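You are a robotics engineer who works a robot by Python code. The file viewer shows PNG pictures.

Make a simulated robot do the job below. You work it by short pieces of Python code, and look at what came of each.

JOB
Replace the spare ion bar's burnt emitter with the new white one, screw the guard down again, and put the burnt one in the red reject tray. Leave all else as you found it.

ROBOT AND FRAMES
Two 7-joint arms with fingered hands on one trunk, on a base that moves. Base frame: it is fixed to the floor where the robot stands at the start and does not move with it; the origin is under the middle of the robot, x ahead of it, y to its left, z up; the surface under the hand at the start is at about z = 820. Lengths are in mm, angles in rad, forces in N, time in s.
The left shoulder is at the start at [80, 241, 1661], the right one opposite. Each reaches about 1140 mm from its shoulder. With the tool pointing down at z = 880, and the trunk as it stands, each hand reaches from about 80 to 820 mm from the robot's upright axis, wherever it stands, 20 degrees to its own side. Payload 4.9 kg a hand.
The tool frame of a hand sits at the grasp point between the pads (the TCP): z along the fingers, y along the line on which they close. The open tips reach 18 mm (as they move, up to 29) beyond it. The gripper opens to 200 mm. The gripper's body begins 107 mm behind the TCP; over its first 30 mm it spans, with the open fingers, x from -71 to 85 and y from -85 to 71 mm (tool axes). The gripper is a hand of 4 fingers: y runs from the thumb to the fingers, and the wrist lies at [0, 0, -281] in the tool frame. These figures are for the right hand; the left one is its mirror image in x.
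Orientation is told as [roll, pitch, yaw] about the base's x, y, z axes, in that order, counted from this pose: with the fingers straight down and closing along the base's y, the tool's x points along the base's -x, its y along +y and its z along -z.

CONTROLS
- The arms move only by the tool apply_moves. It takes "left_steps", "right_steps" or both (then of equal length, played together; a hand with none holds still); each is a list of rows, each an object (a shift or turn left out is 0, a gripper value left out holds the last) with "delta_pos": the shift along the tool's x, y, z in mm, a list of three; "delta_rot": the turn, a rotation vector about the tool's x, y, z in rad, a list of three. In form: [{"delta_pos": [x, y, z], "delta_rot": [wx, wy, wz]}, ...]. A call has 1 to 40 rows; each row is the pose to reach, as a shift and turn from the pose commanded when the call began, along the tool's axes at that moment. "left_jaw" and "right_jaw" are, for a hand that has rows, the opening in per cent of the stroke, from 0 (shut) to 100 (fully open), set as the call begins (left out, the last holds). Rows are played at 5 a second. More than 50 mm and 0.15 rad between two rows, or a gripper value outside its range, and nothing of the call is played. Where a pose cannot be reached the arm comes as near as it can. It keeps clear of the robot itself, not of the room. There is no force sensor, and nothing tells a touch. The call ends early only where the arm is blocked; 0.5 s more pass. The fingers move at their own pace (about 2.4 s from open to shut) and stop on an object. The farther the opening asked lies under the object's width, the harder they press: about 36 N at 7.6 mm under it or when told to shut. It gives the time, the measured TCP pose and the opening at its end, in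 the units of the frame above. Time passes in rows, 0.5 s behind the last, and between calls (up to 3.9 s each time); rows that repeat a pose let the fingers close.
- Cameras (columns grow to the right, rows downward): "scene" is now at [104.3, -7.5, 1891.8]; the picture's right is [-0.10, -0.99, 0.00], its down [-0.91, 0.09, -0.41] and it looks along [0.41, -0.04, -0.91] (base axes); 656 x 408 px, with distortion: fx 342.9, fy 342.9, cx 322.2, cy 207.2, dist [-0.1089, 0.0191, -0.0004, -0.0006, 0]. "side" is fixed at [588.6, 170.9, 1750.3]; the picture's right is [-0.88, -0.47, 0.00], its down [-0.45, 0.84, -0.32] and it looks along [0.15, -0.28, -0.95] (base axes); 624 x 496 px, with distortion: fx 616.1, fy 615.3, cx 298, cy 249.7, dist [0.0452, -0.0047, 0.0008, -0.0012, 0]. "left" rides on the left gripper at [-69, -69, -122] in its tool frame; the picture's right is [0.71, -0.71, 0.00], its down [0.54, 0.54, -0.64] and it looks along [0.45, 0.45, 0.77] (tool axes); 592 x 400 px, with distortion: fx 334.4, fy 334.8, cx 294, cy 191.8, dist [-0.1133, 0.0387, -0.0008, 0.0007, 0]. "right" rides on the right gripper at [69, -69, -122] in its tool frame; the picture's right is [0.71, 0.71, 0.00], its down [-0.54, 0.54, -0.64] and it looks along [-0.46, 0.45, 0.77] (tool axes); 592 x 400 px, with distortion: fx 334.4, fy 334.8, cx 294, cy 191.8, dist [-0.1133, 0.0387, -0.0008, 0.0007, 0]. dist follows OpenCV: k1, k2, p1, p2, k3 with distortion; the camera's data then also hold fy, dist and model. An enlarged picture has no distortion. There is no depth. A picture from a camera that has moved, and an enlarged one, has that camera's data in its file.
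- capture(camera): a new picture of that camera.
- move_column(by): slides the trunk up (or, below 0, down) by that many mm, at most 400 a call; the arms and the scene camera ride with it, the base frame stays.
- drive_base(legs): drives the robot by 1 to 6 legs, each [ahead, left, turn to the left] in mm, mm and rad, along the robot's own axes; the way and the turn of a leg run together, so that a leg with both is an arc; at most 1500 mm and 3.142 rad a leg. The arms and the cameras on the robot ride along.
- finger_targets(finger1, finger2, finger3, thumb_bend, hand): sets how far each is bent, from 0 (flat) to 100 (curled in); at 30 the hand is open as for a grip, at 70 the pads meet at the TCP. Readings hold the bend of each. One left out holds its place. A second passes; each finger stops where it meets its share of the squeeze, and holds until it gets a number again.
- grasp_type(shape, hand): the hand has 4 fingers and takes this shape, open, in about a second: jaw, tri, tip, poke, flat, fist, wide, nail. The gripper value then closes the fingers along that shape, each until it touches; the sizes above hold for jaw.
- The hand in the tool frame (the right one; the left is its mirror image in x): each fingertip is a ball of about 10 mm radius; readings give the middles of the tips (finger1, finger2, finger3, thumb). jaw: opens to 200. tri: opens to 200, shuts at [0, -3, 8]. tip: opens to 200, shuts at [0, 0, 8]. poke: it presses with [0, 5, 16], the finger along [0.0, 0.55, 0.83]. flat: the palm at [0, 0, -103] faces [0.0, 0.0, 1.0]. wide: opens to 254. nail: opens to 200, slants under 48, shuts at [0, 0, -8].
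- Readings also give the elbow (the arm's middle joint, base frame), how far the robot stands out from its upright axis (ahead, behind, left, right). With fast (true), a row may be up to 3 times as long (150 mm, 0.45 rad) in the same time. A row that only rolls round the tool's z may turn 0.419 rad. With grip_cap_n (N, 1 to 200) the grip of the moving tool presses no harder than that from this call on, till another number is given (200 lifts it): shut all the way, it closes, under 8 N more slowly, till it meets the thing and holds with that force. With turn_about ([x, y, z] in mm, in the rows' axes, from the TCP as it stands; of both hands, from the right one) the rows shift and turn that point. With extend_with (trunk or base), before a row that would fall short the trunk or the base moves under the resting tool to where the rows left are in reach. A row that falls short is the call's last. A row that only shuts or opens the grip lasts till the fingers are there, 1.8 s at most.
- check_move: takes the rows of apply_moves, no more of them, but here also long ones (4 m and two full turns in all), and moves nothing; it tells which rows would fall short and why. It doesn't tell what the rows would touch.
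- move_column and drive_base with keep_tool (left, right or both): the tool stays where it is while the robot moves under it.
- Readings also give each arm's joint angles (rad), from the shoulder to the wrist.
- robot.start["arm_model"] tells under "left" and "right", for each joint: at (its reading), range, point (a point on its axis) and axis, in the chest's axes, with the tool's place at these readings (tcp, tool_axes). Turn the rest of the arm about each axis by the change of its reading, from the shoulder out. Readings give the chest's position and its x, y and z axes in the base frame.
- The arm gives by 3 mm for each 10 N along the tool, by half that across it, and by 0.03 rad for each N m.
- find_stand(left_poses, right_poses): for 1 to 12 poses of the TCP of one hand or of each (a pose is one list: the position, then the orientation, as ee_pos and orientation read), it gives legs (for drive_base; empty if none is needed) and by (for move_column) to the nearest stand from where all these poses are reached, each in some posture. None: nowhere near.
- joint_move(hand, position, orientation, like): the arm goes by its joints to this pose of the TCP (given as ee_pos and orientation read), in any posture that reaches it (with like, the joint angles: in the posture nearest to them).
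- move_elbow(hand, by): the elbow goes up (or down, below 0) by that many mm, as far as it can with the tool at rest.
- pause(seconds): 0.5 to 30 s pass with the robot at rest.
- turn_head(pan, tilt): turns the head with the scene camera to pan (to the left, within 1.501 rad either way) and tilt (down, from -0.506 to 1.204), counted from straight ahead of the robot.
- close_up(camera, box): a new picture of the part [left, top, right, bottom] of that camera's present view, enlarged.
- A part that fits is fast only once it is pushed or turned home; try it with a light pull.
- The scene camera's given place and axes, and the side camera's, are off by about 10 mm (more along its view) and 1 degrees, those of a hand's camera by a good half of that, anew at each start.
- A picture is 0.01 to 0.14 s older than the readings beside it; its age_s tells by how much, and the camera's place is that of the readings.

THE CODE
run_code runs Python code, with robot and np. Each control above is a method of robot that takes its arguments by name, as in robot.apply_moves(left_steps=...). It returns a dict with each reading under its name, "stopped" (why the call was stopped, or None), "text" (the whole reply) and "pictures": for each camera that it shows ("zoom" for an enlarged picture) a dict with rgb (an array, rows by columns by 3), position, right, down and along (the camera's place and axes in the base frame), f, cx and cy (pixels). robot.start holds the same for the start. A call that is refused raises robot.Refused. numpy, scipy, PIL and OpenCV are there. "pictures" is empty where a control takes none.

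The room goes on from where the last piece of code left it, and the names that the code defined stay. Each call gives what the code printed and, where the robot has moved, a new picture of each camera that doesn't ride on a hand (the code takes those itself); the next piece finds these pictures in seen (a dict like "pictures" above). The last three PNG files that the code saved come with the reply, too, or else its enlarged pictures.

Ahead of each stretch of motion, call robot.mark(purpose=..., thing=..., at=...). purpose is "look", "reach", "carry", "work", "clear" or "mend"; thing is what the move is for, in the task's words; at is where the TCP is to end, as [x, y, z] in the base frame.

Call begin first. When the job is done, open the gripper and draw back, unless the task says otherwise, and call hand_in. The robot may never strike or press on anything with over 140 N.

Request:
begin()

```text
The code runs in /workdir/runs/start0.
time: 0.0
left_ee_pos: [636.5, 236.6, 1089.7]
left_orientation: [0.0, 0.002, 0.0]
left_opening: 199.6
left_shape: jaw
left_bend: [30.0, 30.0, 30.0, 30.0]
left_fingertips: [[-109.2, 0.4, 8.2], [0.7, 109.8, 8.0], [110.5, 0.2, 8.2], [-0.5, -109.6, 7.9]]
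left_joint angles: [-0.01, 0.264, 0.005, 1.733, -0.002, -1.991, 1.576]
left_elbow: [235.7, 239.6, 1242.1]
right_ee_pos: [730.1, -275.8, 1116.3]
right_orientation: [0.001, 0.002, 0.001]
right_opening: 199.7
right_shape: jaw
right_bend: [30.0, 30.0, 30.0, 30.0]
right_fingertips: [[108.8, 0.6, 8.1], [0.0, 108.8, 8.1], [-109.3, -0.2, 7.8], [0.4, -110.2, 7.9]]
right_joint angles: [0.501, 0.572, -0.679, 1.456, 0.367, -1.895, -1.353]
right_elbow: [330.4, -349.0, 1302.0]
trunk travel left (down, up): [-679.0, 161.0]
robot x, y, heading: [3.2, -0.7, 0.0]
stands out: [852.0, 300.0, 358.0, 424.0]
chest position: [6.4, -0.9, 1661.2]
chest axes: [[1.0, 0.0, -0.0044], [0.0, 1.0, 0.0004], [0.0044, -0.0004, 1.0]]
head pan, tilt: [-0.101, 1.143]
at 0 s; pictures: scene, side
```

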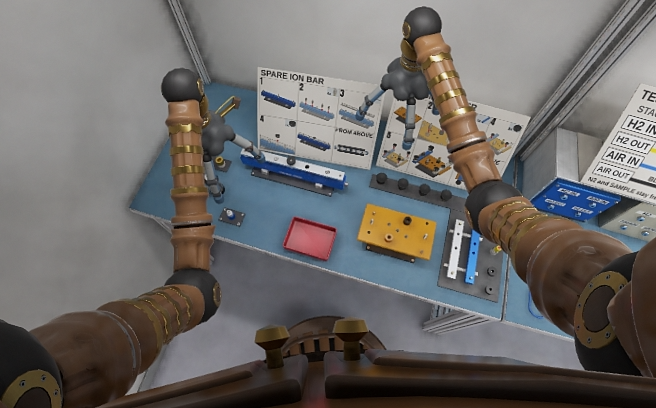

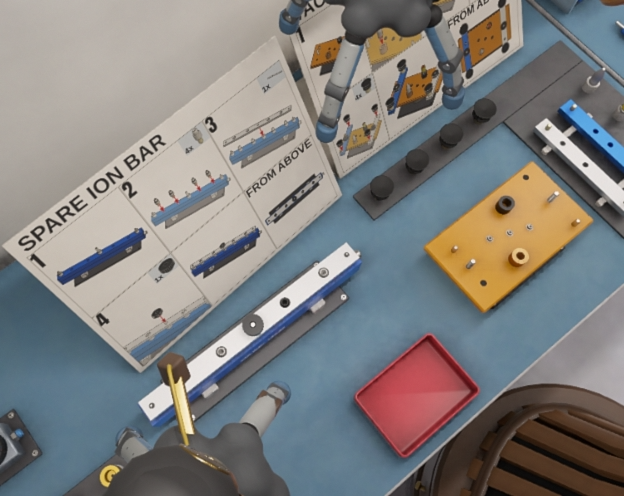

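```python
from PIL import Image
import json
def save(p,name,scale=1):
    im=Image.fromarray(np.asarray(p['rgb']).astype(np.uint8))
    if scale!=1: im=im.resize((int(im.width*scale),int(im.height*scale)),Image.LANCZOS)
    im.save(name)
print(robot.start.keys())
for k,v in robot.start['pictures'].items():
    print(k,{a:b for a,b in v.items() if a!='rgb'})
r=robot.close_up(camera='side',box=[0,30,350,380]); z1=r['pictures']['zoom']; save(z1,'a.png'); print(r['text'])
r=robot.close_up(camera='side',box=[120,220,380,440]); z2=r['pictures']['zoom']; save(z2,'b.png')
r=robot.close_up(camera='scene',box=[180,60,390,270]); z3=r['pictures']['zoom']; save(z3,'c.png')
print(z3['rgb'].shape,{a:b for a,b in z3.items() if a!='rgb'})
```

```text
dict_keys(['stopped', 'text', 'time', 'left_ee_pos', 'left_orientation', 'left_opening', 'left_shape', 'left_bend', 'left_fingertips', 'left_joint angles', 'left_elbow', 'right_ee_pos', 'right_orientation', 'right_opening', 'right_shape', 'right_bend', 'right_fingertips', 'right_joint angles', 'right_elbow', 'trunk travel left (down, up)', 'robot x, y, heading', 'stands out', 'chest position', 'chest axes', 'head pan, tilt', 'pictures', 'arm_model'])
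scene {'position': array([ 104.3,   -7.5, 1891.8]), 'right': array([-0.1003, -0.995 ,  0.    ]), 'down': array([-0.907 ,  0.0914, -0.4111]), 'along': array([ 0.4091, -0.0412, -0.9116]), 'f': 342.9, 'cx': 322.2, 'cy': 207.2, 'fy': 342.9, 'dist': array([-0.1089,  0.0191, -0.0004, -0.0006,  0.    ]), 'model': 'radial', 'age_s': 0.118}
right {'position': array([ 662.8, -344.3, 1236.8]), 'right': array([-7.071e-01,  7.071e-01, -6.000e-04]), 'down': array([0.5421, 0.5425, 0.6418]), 'along': array([ 0.4541,  0.4535, -0.7669]), 'f': 334.4, 'cx': 294.0, 'cy': 191.8, 'fy': 334.8, 'dist': array([-0.1133,  0.0387, -0.0008,  0.0007,  0.    ]), 'model': 'radial', 'age_s': 0.119}
left {'position': array([ 704.2,  168.3, 1210.3]), 'right': array([-7.069e-01, -7.073e-01,  3.000e-04]), 'down': array([-0.5415,  0.5414,  0.6433]), 'along': array([-0.4551,  0.4546, -0.7656]), 'f': 334.4, 'cx': 294.0, 'cy': 191.8, 'fy': 334.8, 'dist': array([-0.1133,  0.0387, -0.0008,  0.0007,  0.    ]), 'model': 'radial', 'age_s': 0.11}
side {'position': array([ 588.6,  170.9, 1750.3]), 'right': array([-0.8826, -0.4702,  0.    ]), 'down': array([-0.4454,  0.8361, -0.3201]), 'along': array([ 0.1505, -0.2825, -0.9474]), 'f': 616.1, 'cx': 298.0, 'cy': 249.7, 'fy': 615.3, 'dist': array([ 0.0452, -0.0047,  0.0008, -0.0012,  0.    ]), 'model': 'radial', 'age_s': 0.116}
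1.42 times; it has an f, cx and cy of its own
(412, 656, 3) {'position': array([ 104.3,   -7.5, 1891.8]), 'right': array([-0.1003, -0.995 ,  0.    ]), 'down': array([-0.907 ,  0.0914, -0.4111]), 'along': array([ 0.4091, -0.0412, -0.9116]), 'f': 649.7, 'cx': 402.1, 'cy': 289.7, 'age_s': 0.118}
at 0 s; pictures: a.png, b.png, c.png
```

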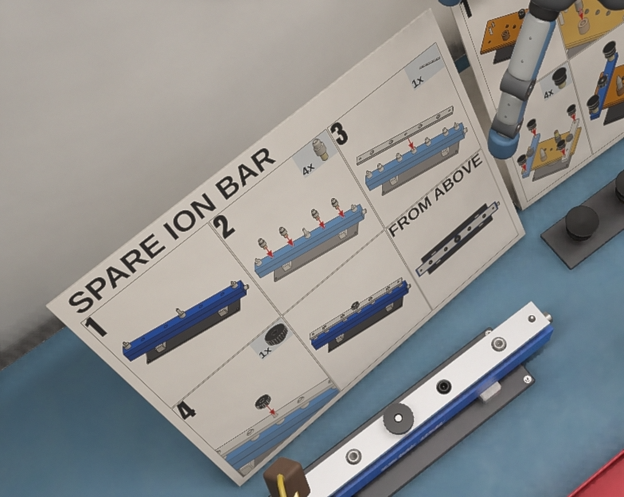

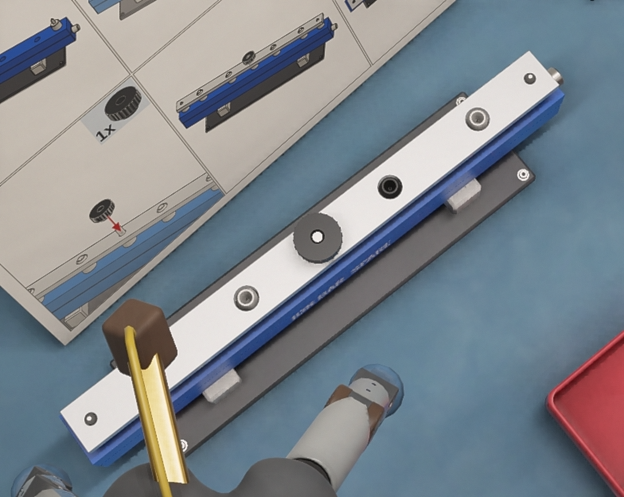

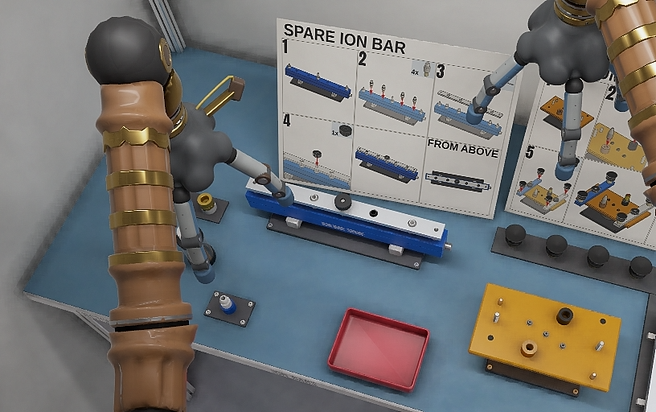

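```python
r=robot.close_up(camera='side',box=[110,110,240,230]); save(r['pictures']['zoom'],'a.png'); print(r['text'])
r=robot.close_up(camera='side',box=[200,50,340,240]); save(r['pictures']['zoom'],'b.png')
r=robot.close_up(camera='scene',box=[190,135,280,240]);save(r['pictures']['zoom'],'c.png')
```

```text
4.14 times; it has an f, cx and cy of its own
at 0 s; pictures: a.png, b.png, c.png
```

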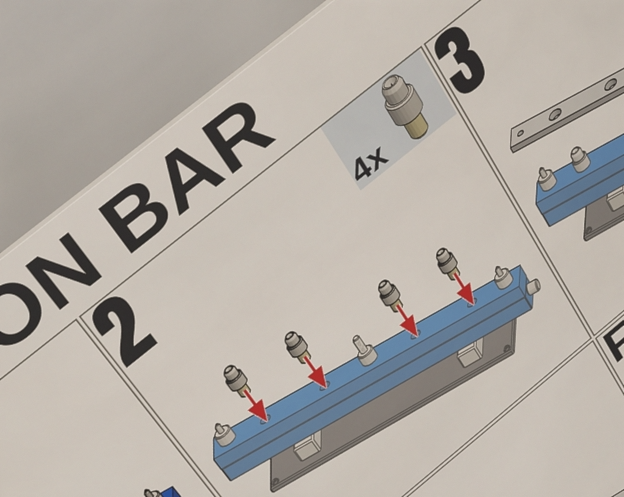

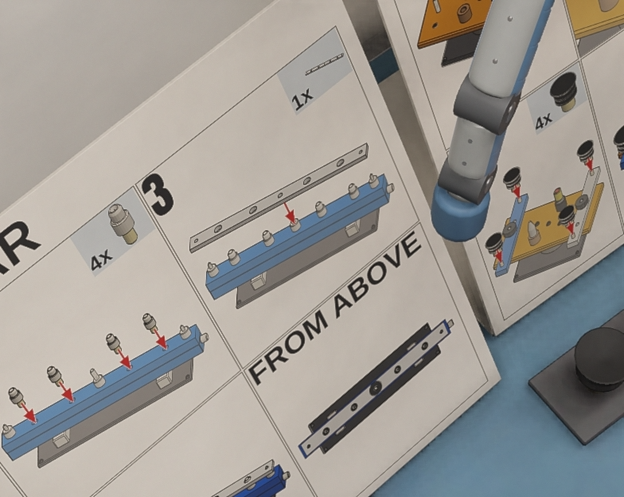

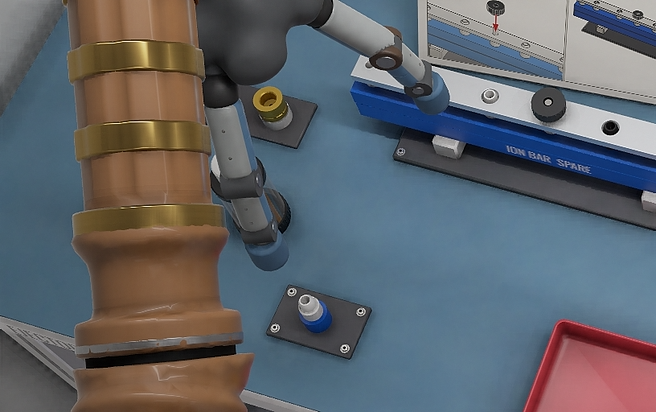

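```python
r=robot.capture(camera='left'); L0=r['pictures']['left']; save(L0,'a.png',1.5); print(r['text'])
r=robot.capture(camera='right'); R0=r['pictures']['right']; save(R0,'b.png',1.5)
r=robot.close_up(camera='scene',box=[235,135,355,205]);save(r['pictures']['zoom'],'c.png')
print(robot.start['arm_model'])
```

```text
taken
{'left': {'at': [-0.01082, 0.26267, 0.00489, 1.73259, -0.0014, -1.99194, 1.57638], 'range': [[-1.8675, 1.8675], [-1.15192, 2.16421], [-2.56563, 2.56563], [0.03491, 2.56563], [-2.86234, 2.86234], [-2.00713, 2.00713], [-3.00197, 3.00197]], 'point': [[72.3, 241.7, 110.7], [72.7, 241.6, 0.4], [108.1, 241.2, -129.0], [230.7, 240.0, -420.1], [368.0, 239.2, -402.8], [623.3, 237.8, -286.0], [623.8, 237.8, -356.0]], 'axis': [[-0.0044, 0.0004, 1.0], [-0.0109, -0.9999, 0.0004], [-0.2639, 0.0032, 0.9645], [-0.0061, -1.0, 0.0017], [-0.9094, 0.0049, -0.4158], [-0.0055, -1.0, 0.0004], [-0.0076, 0.0004, 1.0]], 'slides': [False, False, False, False, False, False, False], 'tcp': [625.5, 237.7, -566.8], 'tool_axes': [[-1.0, 0.0, -0.0076], [0.0, 1.0, -0.0004], [0.0076, -0.0004, -1.0]]}, 'right': {'at': [0.50143, 0.57247, -0.67893, 1.45613, 0.36652, -1.89613, -1.35298], 'range': [[-1.8675, 1.8675], [-1.15192, 2.16421], [-2.56563, 2.56563], [0.03491, 2.56563], [-2.86234, 2.86234], [-2.00713, 2.00713], [-3.00197, 3.00197]], 'point': [[72.3, -240.2, 110.9], [72.7, -240.2, 0.6], [137.0, -275.2, -111.9], [323.0, -347.0, -356.8], [460.4, -331.8, -350.1], [719.4, -274.2, -258.4], [719.9, -274.3, -328.4]], 'axis': [[0.0044, -0.0004, -1.0], [-0.4806, -0.8769, -0.0017], [0.4787, -0.2607, -0.8384], [0.0873, -0.936, 0.3409], [0.9227, 0.205, 0.3266], [0.2161, -0.9764, 0.0024], [0.0077, -0.0007, -1.0]], 'slides': [False, False, False, False, False, False, False], 'tcp': [721.6, -274.5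, -539.1], 'tool_axes': [[-1.0, 0.0, -0.0077], [0.0, 1.0, -0.0007], [0.0077, -0.0007, -1.0]]}}
at 0 s; pictures: a.png, b.png, c.png
```

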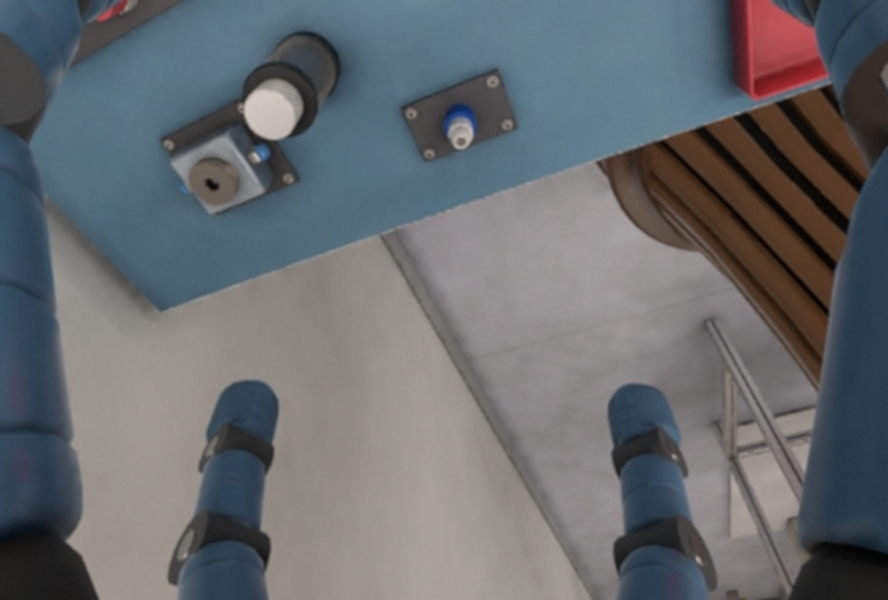

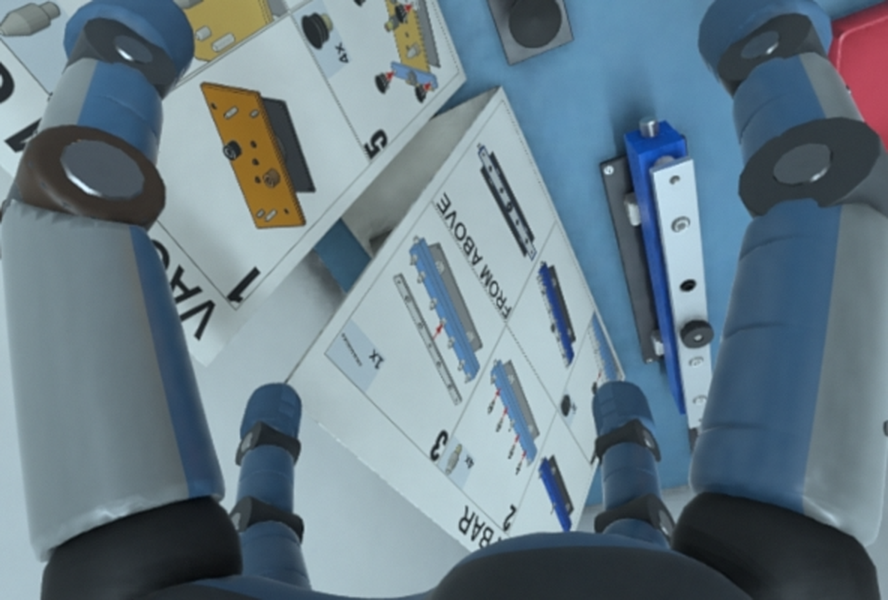

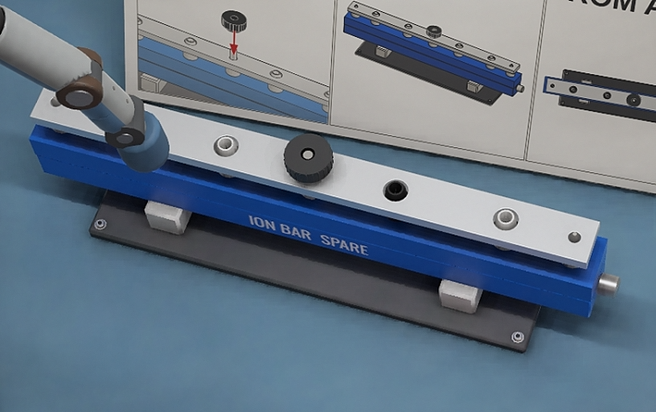

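```python
import cv2
from scipy.spatial.transform import Rotation as Rot
from scipy.optimize import least_squares
def Kof(p): return np.array([[p['f'],0,p['cx']],[0,p.get('fy',p['f']),p['cy']],[0,0,1.]])
def Rof(p): return np.array([p['right'],p['down'],p['along']],float)
def ray(p,u,v):
    d=p.get('dist',None)
    if d is not None:
        xy=cv2.undistortPointsIter(np.array([[[u,v]]],float),Kof(p),np.array(d,float),None,None,(3,50,1e-9))[0,0]
    else: xy=[(u-p['cx'])/p['f'],(v-p['cy'])/p.get('fy',p['f'])]
    r=Rof(p).T@np.array([xy[0],xy[1],1.]); return r/np.linalg.norm(r)
def proj(p,X):
    X=np.atleast_2d(np.array(X,float)); c=(X-np.array(p['position']))@Rof(p).T
    d=p.get('dist',None); d=np.zeros(5) if d is None else np.array(d,float)
    return cv2.projectPoints(c,np.zeros(3),np.zeros(3),Kof(p),d)[0][:,0]
def onz(p,u,v,z):
    r=ray(p,u,v); o=np.array(p['position']); return o+r*(z-o[2])/r[2]
def tri(obs):
    A=np.zeros((3,3));b=np.zeros(3)
    for p,u,v in obs:
        r=ray(p,u,v);M=np.eye(3)-np.outer(r,r);A+=M;b+=M@np.array(p['position'])
    X=np.linalg.solve(A,b)
    res=[np.linalg.norm((np.eye(3)-np.outer(ray(p,u,v),ray(p,u,v)))@(X-np.array(p['position']))) for p,u,v in obs]
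    return X,np.round(res,1)
def zoom(cam,box,name=None,scale=1):
    z=robot.close_up(camera=cam,box=[int(b) for b in box])['pictures']['zoom']
    if name: save(z,name,scale)
    return z
np.set_printoptions(precision=2,suppress=True,linewidth=160)
zS_bar=z2
zC_bar=zoom('scene',[235,135,355,205])
zC_hold=zoom('scene',[190,135,280,240])
zR_bar=zoom('right',[380,60,500,310],'a.png',1.5)
zL_hold=zoom('left',[255,35,355,120],'b.png',1.5)
zR_bar2=zoom('right',[415,160,505,250],'c.png',1.5)
```

```text
at 0 s; pictures: a.png, b.png, c.png
```

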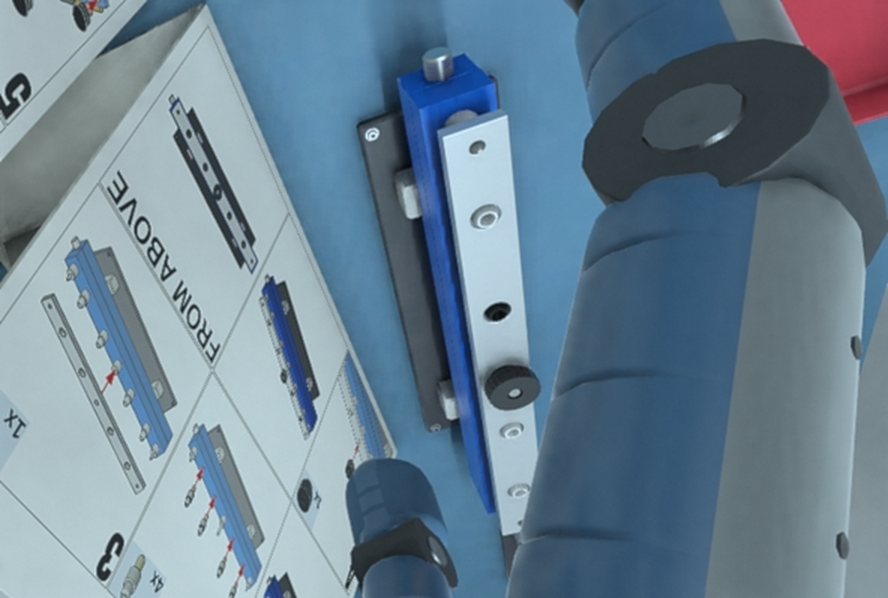

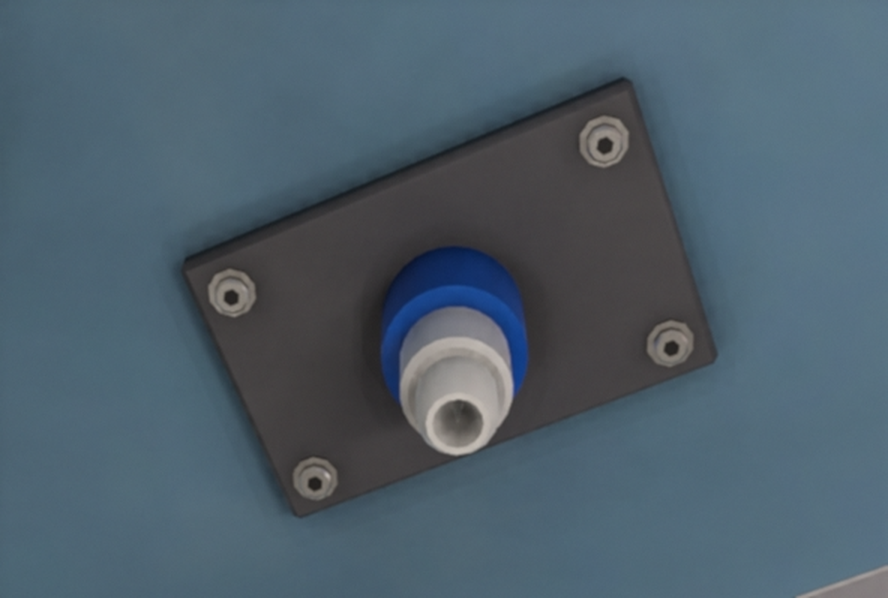

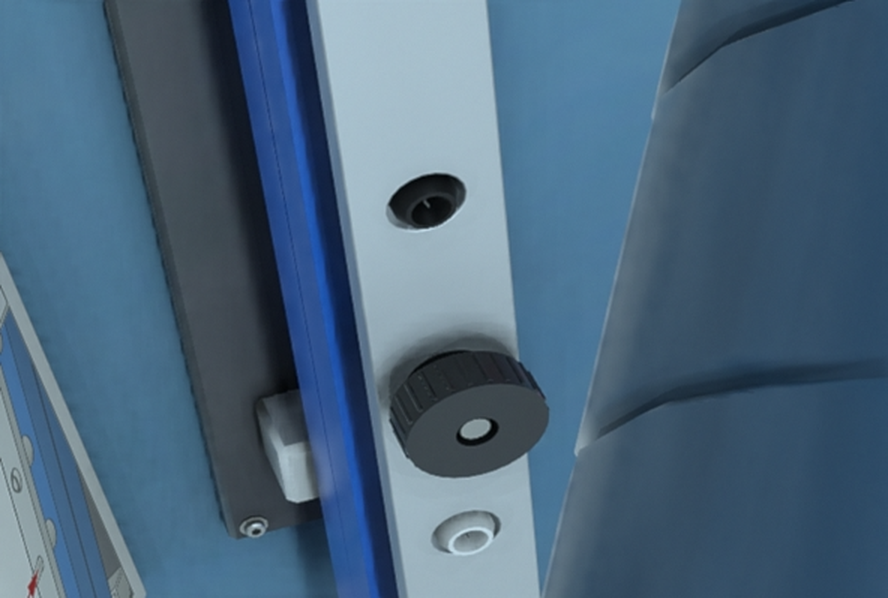

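```python
s=1/1.5
def S(u,v): return ((u+.5)*s-.5,(v+.5)*s-.5)
F={
'stud':[(zS_bar,317,237),(zC_bar,308,154),(zR_bar2,*S(476,429))],
'burnt':[(zS_bar,390,187),(zC_bar,396,189),(zR_bar2,*S(429,208))],
'pinR':[(zS_bar,530,78),(zC_bar,574,236),(zR_bar,*S(478,149))],
'e4':[(zS_bar,477,119),(zC_bar,506,217),(zR_bar,*S(486,217))],
'e2':[(zS_bar,246,298),(zC_bar,226,144),(zR_bar2,*S(470,541))],
'scrFR':[(zS_bar,523,175),(zC_bar,518,337)],
'scrFL':[(zS_bar,184,445),(zC_bar,100,224)],
'scrBR':[(zS_bar,460,101),(zR_bar,*S(372,134))],
'new':[(zL_hold,*S(457,423)),(zC_hold,307,302)],
'h1':[(zL_hold,*S(604,143)),(zC_hold,362,312)],
'h2':[(zL_hold,*S(670,345)),(zC_hold,345,349)],
'h3':[(zL_hold,*S(315,481)),(zC_hold,275,328)],
'h4':[(zL_hold,*S(232,295)),(zC_hold,292,292)],
}
for k,o in F.items(): print(k,*tri(o))
sc=robot.start['pictures']['scene']; sd=robot.start['pictures']['side']
for uv in [(294,217),(336,228),(327,261),(283,248)]: print('tray',onz(sc,*uv,845))
for uv in [(430,335),(480,392),(405,458),(355,398)]: print('trayS',onz(sd,*uv,845))
for uv in [(3,246),(277,37),(341,197),(141,372)]: print('board',onz(sd,*uv,820))
print(tri([(sd,3,246),(sc,258,67)]),tri([(sd,277,37),(sc,383,88)]),tri([(sd,341,197),(sc,371,168)]))
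for uv in [(130,209),(500,320),(170,135)]: print('table',onz(sc,*uv,820))
```

```text
stud [721.89  42.48 925.39] [6.3 8.7 3.4]
burnt [700.33  -8.08 912.73] [6.5 9.8 4.8]
pinR [ 656.89 -111.27  913.69] [ 6.  11.2  7.2]
e4 [673.7  -72.26 912.8 ] [ 6.5 10.4  5.6]
e2 [742.94  93.02 911.97] [6.4 8.5 3.1]
scrFR [640.83 -82.75 798.65] [6.5 6.5]
scrFL [754.76 187.69 800.02] [4.9 4.9]
scrBR [699.34 -94.85 830.04] [0.7 0.7]
new [583.89 261.81 855.18] [5.9 5.9]
h1 [588.17 222.82 812.17] [4.9 4.9]
h2 [553.68 237.41 813.88] [4.8 4.8]
h3 [580.49 299.71 814.99] [5.8 5.8]
h4 [614.8  285.78 812.87] [5.7 5.7]
tray [548.04  41.59 845.  ]
tray [495.5  -92.14 845.  ]
tray [388.41 -51.25 845.  ]
tray [444.66  83.78 845.  ]
trayS [497.55 -73.26 845.  ]
trayS [401.32 -31.73 845.  ]
trayS [458.42 100.03 845.  ]
trayS [555.05  60.37 845.  ]
board [1150.45  106.88  820.  ]
board [ 959.25 -445.03  820.  ]
board [ 717.07 -220.35  820.  ]
board [851.92 172.56 820.  ]
(array([1006.19,  120.05, 1062.6 ]), array([4., 4.])) (array([ 856.48, -274.21, 1080.27]), array([1.4, 1.4])) (array([ 724.74, -239.93,  803.44]), array([12.6, 12.6]))
table [646.37 621.47 820.  ]
table [ 148.06 -566.22  820.  ]
table [951.92 503.39 820.  ]
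at 0 s; pictures: none, as the robot has not moved
```

```python
Z={}
Z['s_nut']=zoom('side',[205,280,309,363],'a.png',1.5)
Z['s_R']=zoom('side',[275,230,379,313],'b.png',1.5)
Z['s_L']=zoom('side',[120,360,224,443],'c.png',1.5)
for k in Z: print(k,Z[k]['f'],Z[k]['cx'],Z[k]['cy'],Z[k]['rgb'].shape)
```

```text
s_nut 3688.7 556.7 -181.4 (497, 624, 3)
s_R 3681.4 138.6 117.9 (497, 624, 3)
s_L 3703.5 1064.4 -659.8 (497, 624, 3)
at 0 s; pictures: a.png, b.png, c.png
```

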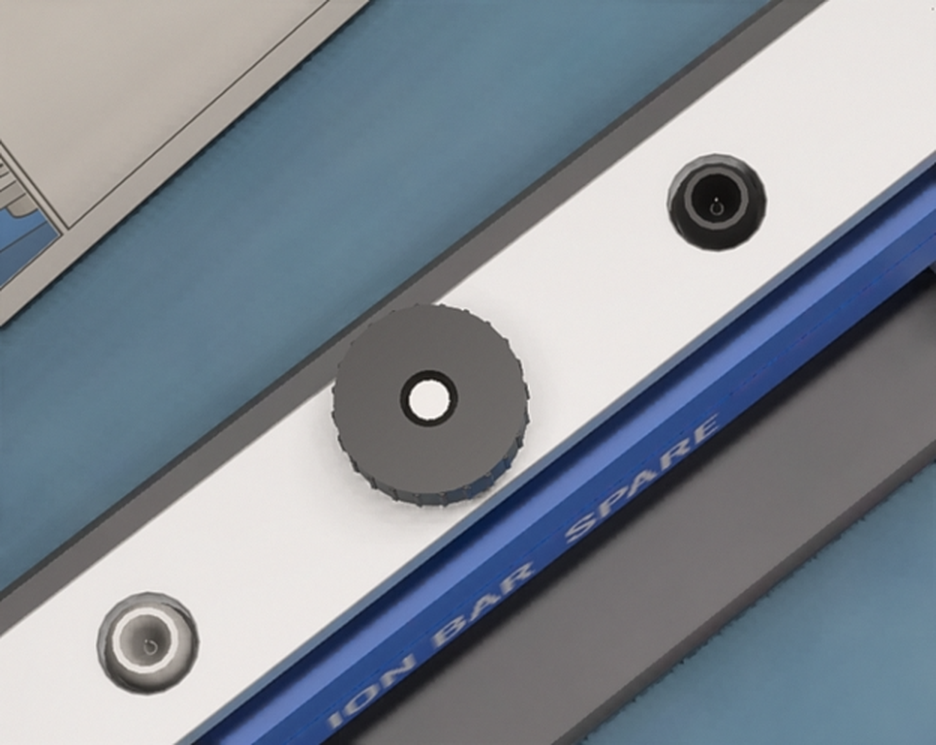

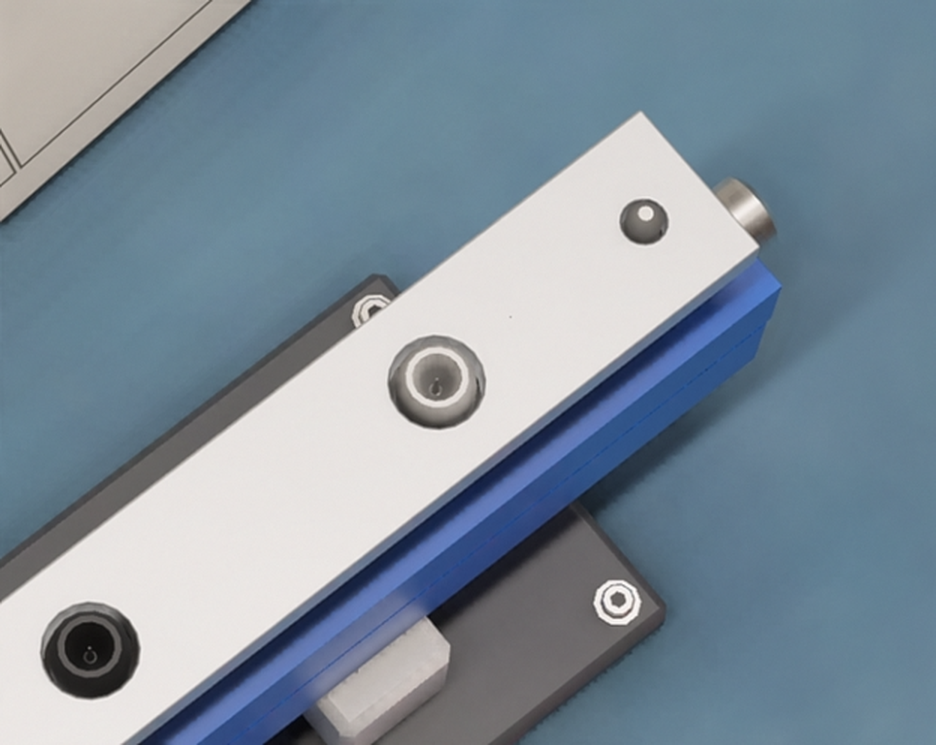

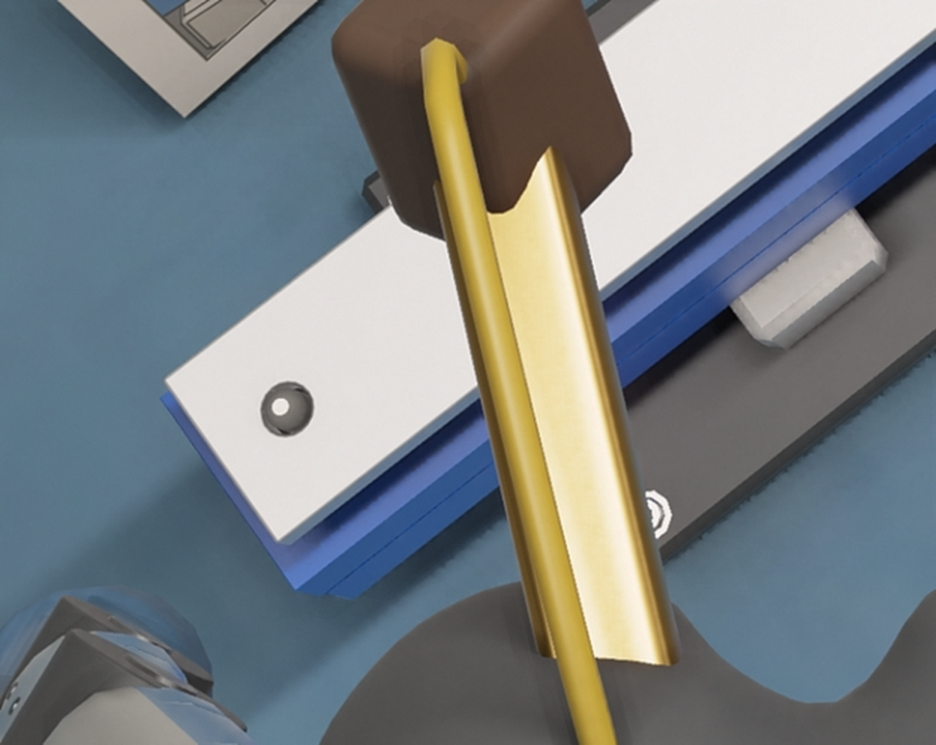

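```python
Z['c_R']=zoom('scene',[280,150,360,200],'a.png',1.5)
Z['r_R']=zoom('right',[390,70,480,160],'b.png',1.5)
Z['c_hold']=zoom('scene',[200,190,270,235],'c.png',1.5)
for k in Z: print(k,Z[k]['f'],Z[k]['cx'],Z[k]['cy'],Z[k]['rgb'].shape)
```

```text
s_nut 3688.7 556.7 -181.4 (497, 624, 3)
s_R 3681.4 138.6 117.9 (497, 624, 3)
s_L 3703.5 1064.4 -659.8 (497, 624, 3)
c_R 2801.6 345.8 469.8 (412, 656, 3)
r_R 1402.6 -315.3 533.3 (399, 592, 3)
c_hold 3090.0 1122.3 157.1 (412, 656, 3)
at 0 s; pictures: a.png, b.png, c.png
```

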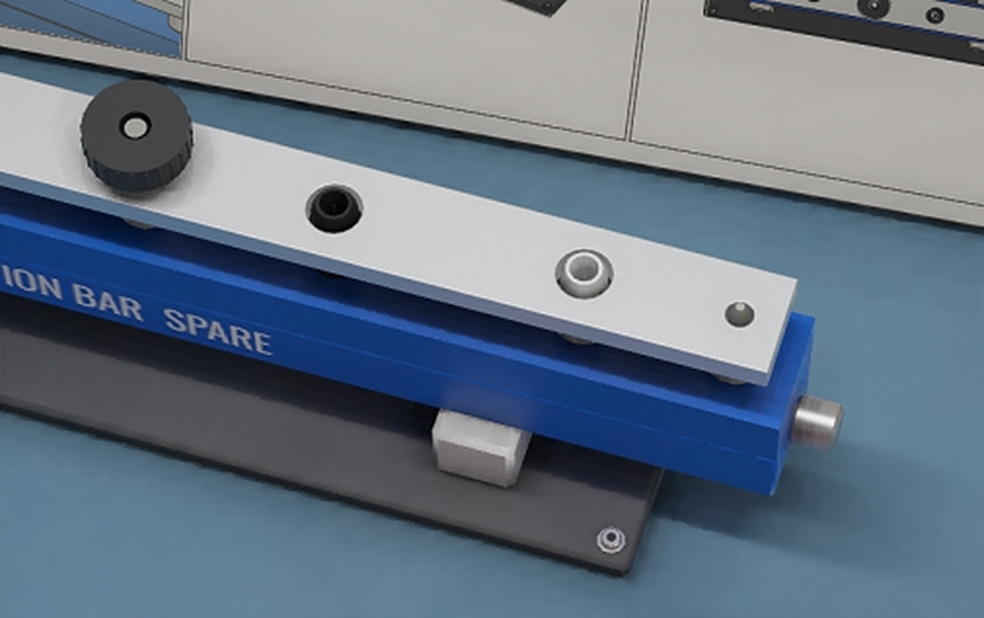

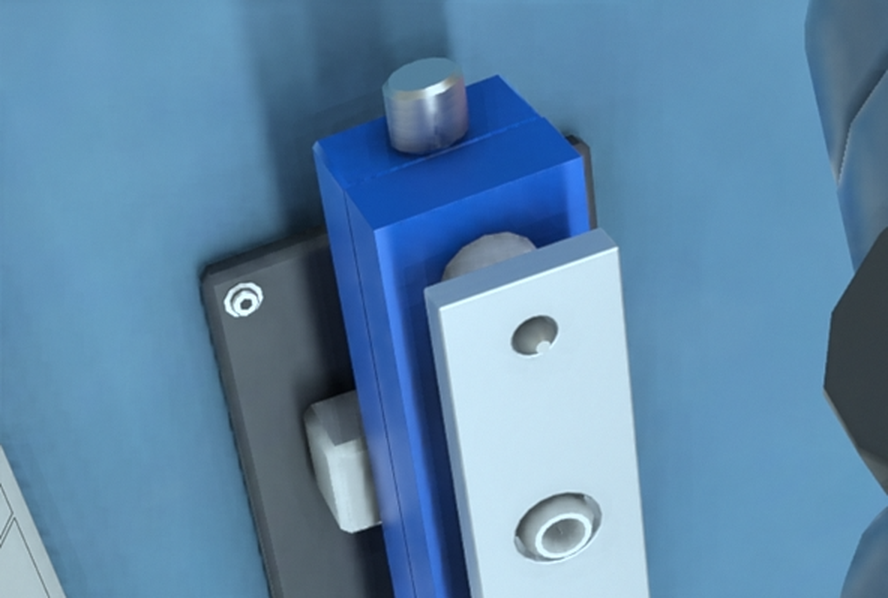

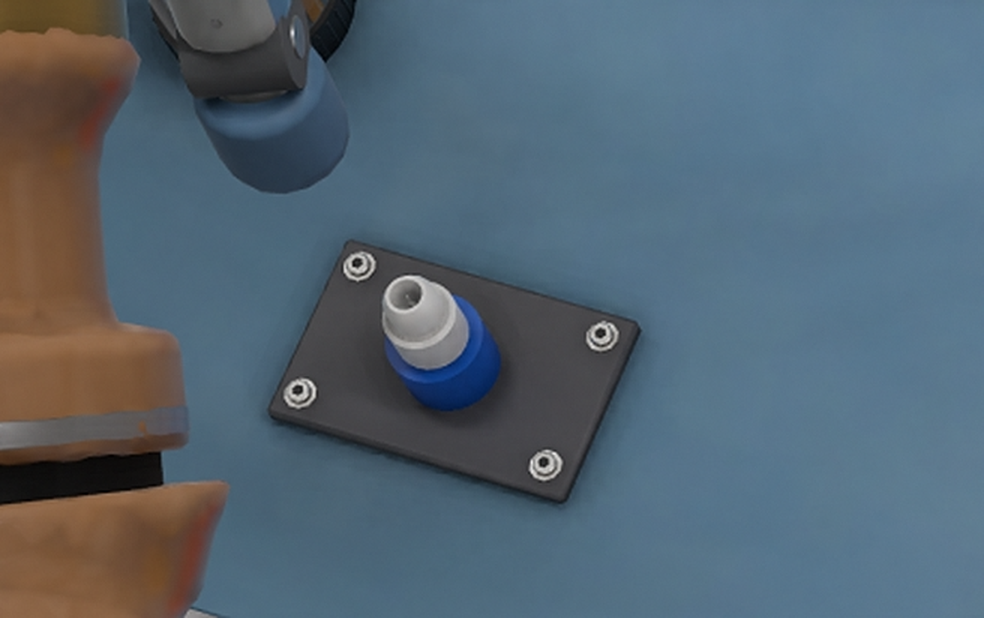

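```python
OBS=[]  # (cam, pic, name, u, v, sigma_px)
def add(cam,p,scale,d,sig=1.0):
    for n,(u,v) in d.items(): OBS.append((cam,p,n,(u+.5)/scale-.5,(v+.5)/scale-.5,sig))
add('side',Z['s_nut'],1.5,{'nut':(430,398),'h3':(717,202),'h2':(148,643)})
add('side',Z['s_R'],1.5,{'gBR':(640,112),'gFR':(759,246),'pinR':(644,221),'h4':(437,382),'h3':(90,650),'sFR':(617,601),'sBR':(374,314),'bFR':(781,287)})
add('side',Z['s_L'],1.5,{'gBL':(165,381),'gFL':(280,539),'pinL':(287,408),'sFL':(648,514)})
add('scene',Z['c_R'],1.5,{'nut':(135,126),'h3':(334,208),'h4':(584,273),'pinR':(739,314),'gBR':(797,279),'gFR':(769,374),'sFR':(611,538),'bFR':(779,428),'bBR':(814,317)})
add('scene',zC_bar,1,{'h2':(226,145),'sFL':(100,223),'gFL':(30,116)})
add('right',Z['r_R'],1.5,{'gBR':(440,308),'gFR':(618,247),'pinR':(535,335),'h4':(558,527),'sBR':(245,301),'bBR':(376,229),'bFR':(582,157)})
add('right',zR_bar2,1.5,{'nut':(477,430),'h3':(427,201),'h2':(466,532),'sBL':(254,528)})
add('left',zL_hold,1.5,{'new':(457,424),'k1':(605,146),'k2':(671,348),'k3':(315,484),'k4':(231,297)})
add('scene',Z['c_hold'],1.5,{'new':(405,294),'k1':(601,333),'k2':(545,462),'k3':(298,390),'k4':(357,263)})
add('side',sd,1,{'bdTL':(3,246),'bdTR':(277,37)},1.5)
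add('scene',sc,1,{'bdTL':(258,67),'bdTR':(383,88)},1.5)
CAMS=['scene','side','left','right']
PRI={'scene':(8,.014),'side':(8,.014),'left':(4,.008),'right':(4,.008)}
CAL={c:np.zeros(6) for c in CAMS}
def corr(p,cam,c=None):
    c=CAL[cam] if c is None else c
    R=Rof(p); U,_,Vt=np.linalg.svd(R); R=U@Vt
    q=dict(p); q['position']=np.array(p['position'])+R.T@c[:3]
    R2=(R.T@Rot.from_rotvec(c[3:]).as_matrix()).T
    q['right'],q['down'],q['along']=R2
    return q
PTS={}
def BA(extra=None,verbose=True,picsig=(0.3,0.0008)):
    names=sorted({o[2] for o in OBS})
    for n in names:
        if n not in PTS:
            ob=[(corr(o[1],o[0]),o[3],o[4]) for o in OBS if o[2]==n]
            oo={tuple(np.round(o[0]['position'])) for o in ob}
            PTS[n]=tri(ob)[0] if len(oo)>1 else onz(*ob[0],870)
    # per-pose nuisance for hand cameras
    keys=sorted({(o[0],)+tuple(np.round(o[1]['position'],1)) for o in OBS if o[0] in('left','right')})
    pics={}
    for o in OBS: pics.setdefault(id(o[1]),[]).append(o)
    x0=np.concatenate([CAL[c] for c in CAMS]+[PTS[n] for n in names]+[np.zeros(6*len(keys))])
    def unpack(x):
        return {c:x[6*i:6*i+6] for i,c in enumerate(CAMS)},{n:x[24+3*i:27+3*i] for i,n in enumerate(names)},{k:x[24+3*len(names)+6*i:30+3*len(names)+6*i] for i,k in enumerate(keys)}
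    def f(x,show=False):
        cal,P,nu=unpack(x); r=[]
        for L in pics.values():
            cam,p=L[0][0],L[0][1]
            k=(cam,)+tuple(np.round(p['position'],1))
            q=corr(p,cam,cal[cam]+nu.get(k,0))
            uv=proj(q,[P[o[2]] for o in L]); e=uv-np.array([[o[3],o[4]] for o in L])
            r+=list((e/np.array([[o[5]] for o in L])).ravel())
            if show: print(cam,{o[2]:np.round(ee,1).tolist() for o,ee in zip(L,e) if np.abs(ee).max()>1.5*o[5]})
        for c in CAMS: r+=list(cal[c][:3]/PRI[c][0])+list(cal[c][3:]/PRI[c][1])
        for k in keys: r+=list(nu[k][:3]/picsig[0])+list(nu[k][3:]/picsig[1])
        for n in names: r.append((P[n][2]-870)/500)
        if extra: r+=extra(P)
        return np.array(r)
    xs=np.concatenate([[1,1,1,.002,.002,.002]]*4+[[1,1,1]]*len(names)+[[1,1,1,.002,.002,.002]]*len(keys))
    sol=least_squares(f,x0,x_scale=xs,loss='soft_l1',f_scale=2)
    cal,P,nu=unpack(sol.x); CAL.update(cal); PTS.update(P)
    cov=np.linalg.inv(sol.jac.T@sol.jac); sg=np.sqrt(np.diag(cov))
    if verbose:
        f(sol.x,True); print('cost',sol.cost)
        for i,c in enumerate(CAMS): print(c,cal[c][:3],cal[c][3:]*1000,'+-',sg[6*i:6*i+3],sg[6*i+3:6*i+6]*1000)
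        for i,n in enumerate(names): print(n,P[n],sg[24+3*i:27+3*i])
def extra(P):
    r=[]
    for grp,s_ in ((['h2','h3','h4','pinR','pinL','gBR','gFR','gBL','gFL'],.2),(['sFR','sBR','sFL','sBL'],.2),(['k1','k2','k3','k4'],.2),(['bFR','bBR'],.2)):
        g=[n for n in grp if n in P]; m=np.mean([P[n][2] for n in g]); r+=[(P[n][2]-m)/s_ for n in g]
    r.append((P['sFR'][2]-P['k1'][2])/2); r.append((P['k1'][2]-827)/6)
    return r
BA(extra)
```

```text
side {}
side {}
side {}
scene {}
scene {}
right {}
right {}
left {}
scene {}
side {}
scene {}
cost 13.353943409519871
scene [-5.25 -4.28 14.06] [  2.66 -10.99   0.65] +- [5.84 6.22 6.98] [6.   5.55 4.74]
side [-3.43  0.19 -0.44] [  0.57   0.08 -12.89] +- [4.97 4.66 5.21] [5.17 5.42 5.21]
left [-1.99  0.67  7.2 ] [-1.26  0.13 -4.51] +- [3.54 3.22 3.97] [6.64 6.92 6.02]
right [ -3.24  -0.98 -11.81] [-5.41 -3.52  3.85] +- [3.72 3.22 4.66] [4.43 5.56 5.5 ]
bBR [ 670.1  -126.98  889.26] [3.77 3.6  4.28]
bFR [ 637.36 -113.23  889.25] [3.76 3.55 4.27]
bdTL [ 993.65  129.87 1080.72] [ 9.36  4.55 13.17]
bdTR [ 854.9  -258.35 1095.5 ] [ 6.43  7.83 11.23]
gBL [806.86 210.03 912.52] [4.19 4.28 4.12]
gBR [ 669.23 -120.91  912.5 ] [3.72 3.54 4.12]
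gFL [779.79 220.74 912.52] [4.12 4.28 4.12]
gFR [ 642.13 -109.88  912.5 ] [3.71 3.51 4.12]
h2 [745.7  100.68 912.52] [3.88 3.81 4.12]
h3 [703.51  -0.59 912.54] [3.74 3.56 4.12]
h4 [676.66 -65.05 912.54] [3.71 3.51 4.12]
k1 [591.58 230.46 829.46] [3.88 4.18 4.4 ]
k2 [558.41 244.29 829.48] [3.94 4.25 4.4 ]
k3 [583.8  305.17 829.46] [4.   4.57 4.41]
k4 [617.13 291.29 829.41] [3.96 4.49 4.41]
new [588.02 268.13 870.25] [3.83 4.24 4.13]
nut [724.55  49.99 928.32] [3.77 3.63 4.06]
pinL [789.06 204.66 912.52] [4.12 4.23 4.12]
pinR [ 660.2  -104.62  912.55] [3.71 3.52 4.12]
sBL [810.2  168.44 829.17] [4.39 4.47 4.66]
sBR [700.51 -94.36 829.17] [3.92 3.71 4.66]
sFL [748.98 193.92 829.17] [4.16 4.29 4.66]
sFR [639.55 -69.02 829.16] [3.85 3.63 4.65]
at 0 s; pictures: none, as the robot has not moved
```

```python
R0m=np.diag([-1.,1,-1])
def Rm(o): return Rot.from_euler('xyz',o).as_matrix()@R0m
def Ry(yaw): return Rm([0,0,yaw])
CMD={h:[np.array(robot.start[h+'_ee_pos'],float),0.0] for h in('left','right')}  # commanded position, yaw (tool straight down)
LAST=robot.start
def mkrows(hand,poses):
    p0,y0=CMD[hand]; R=Ry(y0)
    return [{'delta_pos':[float(x) for x in R.T@(np.array(p)-p0)],'delta_rot':[0.,0.,float(-(y-y0))]} for p,y in poses]
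def path(hand,wps,step=35,rstep=0.14,n=None,ease=True):
    # smooth path through waypoints [(pos,yaw),...]
    P=[np.r_[CMD[hand][0],CMD[hand][1]]]+[np.r_[p,y] for p,y in wps]
    P=np.array(P); d=np.array([max(np.linalg.norm(b[:3]-a[:3])/step,abs(b[3]-a[3])/rstep,1e-6) for a,b in zip(P[:-1],P[1:])])
    s=np.r_[0,np.cumsum(d)]
    from scipy.interpolate import PchipInterpolator
    f=PchipInterpolator(s,P,axis=0)
    N=n or max(1,int(np.ceil(s[-1])))
    while True:
        if ease and N>=4:
            w=np.ones(N); w[0]=w[-1]=.5
        else: w=np.ones(N)
        t=np.cumsum(w)/w.sum()*s[-1]; Q=f(t); A=np.vstack([P[0],Q]); D=np.diff(A,axis=0)
        if np.linalg.norm(D[:,:3],axis=1).max()<=max(step*1.25,0) and np.linalg.norm(D[:,:3],axis=1).max()<49.5 and np.abs(D[:,3]).max()<=rstep*1.06: break
        N+=1
    return [(q[:3],q[3]) for q in Q]
def report(r,hands=('left','right')):
    print('t',r['time'],'stopped',r['stopped'])
    for h in hands:
        print(h,'pos',r[h+'_ee_pos'],'err',np.array(r[h+'_ee_pos'])-CMD[h][0],'ori',r[h+'_orientation'],'cmdyaw',round((CMD[h][1]+np.pi)%(2*np.pi)-np.pi,3),'open',r[h+'_opening'])
        print('   tips',r[h+'_fingertips'],'bend',r[h+'_bend']); print('   q',r[h+'_joint angles'],'elbow',r[h+'_elbow'])
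def play(left=None,right=None,quiet=False,**kw):
    global LAST
    a={}
    if left and right:
        n=max(len(left),len(right)); left=left+[left[-1]]*(n-len(left)); right=right+[right[-1]]*(n-len(right))
    if left: a['left_steps']=mkrows('left',left)
    if right: a['right_steps']=mkrows('right',right)
    r=robot.apply_moves(**a,**kw); LAST=r
    if left: CMD['left']=[np.array(left[-1][0],float),float(left[-1][1])]
    if right: CMD['right']=[np.array(right[-1][0],float),float(right[-1][1])]
    if r['stopped']: print('STOPPED',r['text'])
    if not quiet: report(r,[h for h,x in(('left',left),('right',right)) if x])
    return r
def check(hand,poses):
    r=robot.check_move(**{hand+'_steps':mkrows(hand,poses)}); print(r['text']); return r
wp=[([690,130,1040],-1.6),([720,60,990],-3.2),([724,50,955],-4.5),([724,50,925],-4.5)]
ps=path('left',wp); print(len(ps))
r=check('left',ps[:40]); print(r.keys())
r=check('left',[([724,50,925],y) for y in (0,-1,-2,-3,-4,-4.3,-4.5,-4.7,-4.9,-5.1)])
r=check('left',[([724,50,925],y) for y in (0,.5,.8,1,1.2,1.4,1.6)])
```

```text
43
every row is in reach
left fingertips at the last pose, as now bent (base frame): [[694.0, 157.0, 956.0], [614.0, 24.0, 956.0], [748.0, -56.0, 956.0], [828.0, 78.0, 956.0]]
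dict_keys(['stopped', 'text', 'every row is in reach', 'left fingertips at the last pose, as now bent (base frame)', 'pictures'])
every row is in reach
left fingertips at the last pose, as now bent (base frame): [[763.0, 152.0, 917.0], [619.0, 92.0, 917.0], [680.0, -51.0, 917.0], [823.0, 9.0, 917.0]]
every row is in reach
left fingertips at the last pose, as now bent (base frame): [[718.0, 161.0, 917.0], [611.0, 47.0, 917.0], [724.0, -59.0, 917.0], [831.0, 54.0, 917.0]]
at 0 s; pictures: scene, side
```

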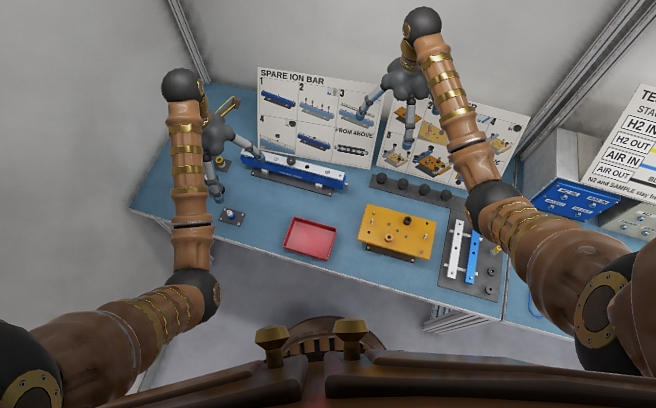

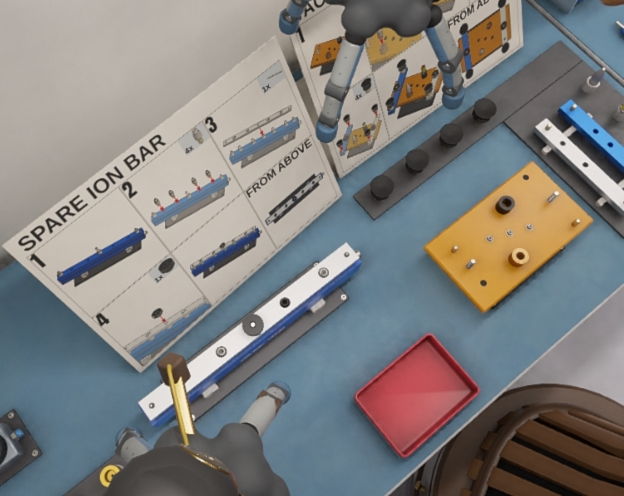

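```python
robot.mark(purpose='reach',thing='knurled nut of the guard',at=[724,50,926])
r=play(left=path('left',[([705,95,1020],-1.9)]),left_jaw=28)
L1=robot.capture(camera='left')['pictures']['left']; save(L1,'a.png',1.5)
print({k:v for k,v in L1.items() if k!='rgb'})
print(r['text'])
```

```text
t 3.4 stopped None
left pos [702.9, 94.8, 1019.2] err [-2.1 -0.2 -0.8] ori [0.0, 0.003, -1.898] cmdyaw -1.9 open 56.3
   tips [[-37.4, -0.3, 8.3], [0.4, 37.3, 8.0], [37.5, -0.1, 8.1], [-0.2, -38.3, 7.8]] bend [59.0, 59.0, 59.0, 58.0]
   q [-0.002, 0.436, -0.342, 1.33, 0.14, -1.737, 0.01] elbow [305.0, 225.8, 1271.2]
{'position': array([ 617.1,   52.5, 1139.5]), 'right': array([-0.44,  0.9 ,  0.  ]), 'down': array([0.69, 0.34, 0.65]), 'along': array([ 0.58,  0.29, -0.76]), 'f': 334.4, 'cx': 294.0, 'cy': 191.8, 'fy': 334.8, 'dist': array([-0.11,  0.04, -0.  ,  0.  ,  0.  ]), 'model': 'radial', 'age_s': 0.138}
time: 3.4
left_ee_pos: [702.9, 94.8, 1019.2]
left_orientation: [0.0, 0.003, -1.898]
left_opening: 56.3
left_shape: jaw
left_bend: [59.0, 59.0, 59.0, 58.0]
left_fingertips: [[-37.4, -0.3, 8.3], [0.4, 37.3, 8.0], [37.5, -0.1, 8.1], [-0.2, -38.3, 7.8]]
left_joint angles: [-0.002, 0.436, -0.342, 1.33, 0.14, -1.737, 0.01]
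left_elbow: [305.0, 225.8, 1271.2]
right_ee_pos: [729.9, -275.9, 1116.2]
right_orientation: [0.003, 0.002, 0.001]
right_opening: 199.7
right_shape: jaw
right_bend: [30.0, 30.0, 30.0, 30.0]
right_fingertips: [[108.8, 0.6, 8.1], [0.0, 108.8, 8.1], [-109.3, -0.2, 7.8], [0.4, -110.2, 7.9]]
right_joint angles: [0.501, 0.572, -0.679, 1.457, 0.367, -1.897, -1.353]
right_elbow: [328.2, -346.3, 1305.4]
left joints allow a turn about the tool's z of: [3.491, -3.142]
trunk travel left (down, up): [-679.0, 161.0]
robot x, y, heading: [3.2, -0.7, 0.0]
stands out: [851.0, 300.0, 318.0, 424.0]
chest position: [7.8, -1.8, 1661.4]
chest axes: [[1.0, 0.0, -0.0047], [0.0, 1.0, 0.0008], [0.0047, -0.0008, 1.0]]
head pan, tilt: [-0.101, 1.143]
at 3 s; pictures: scene, side, a.png
```

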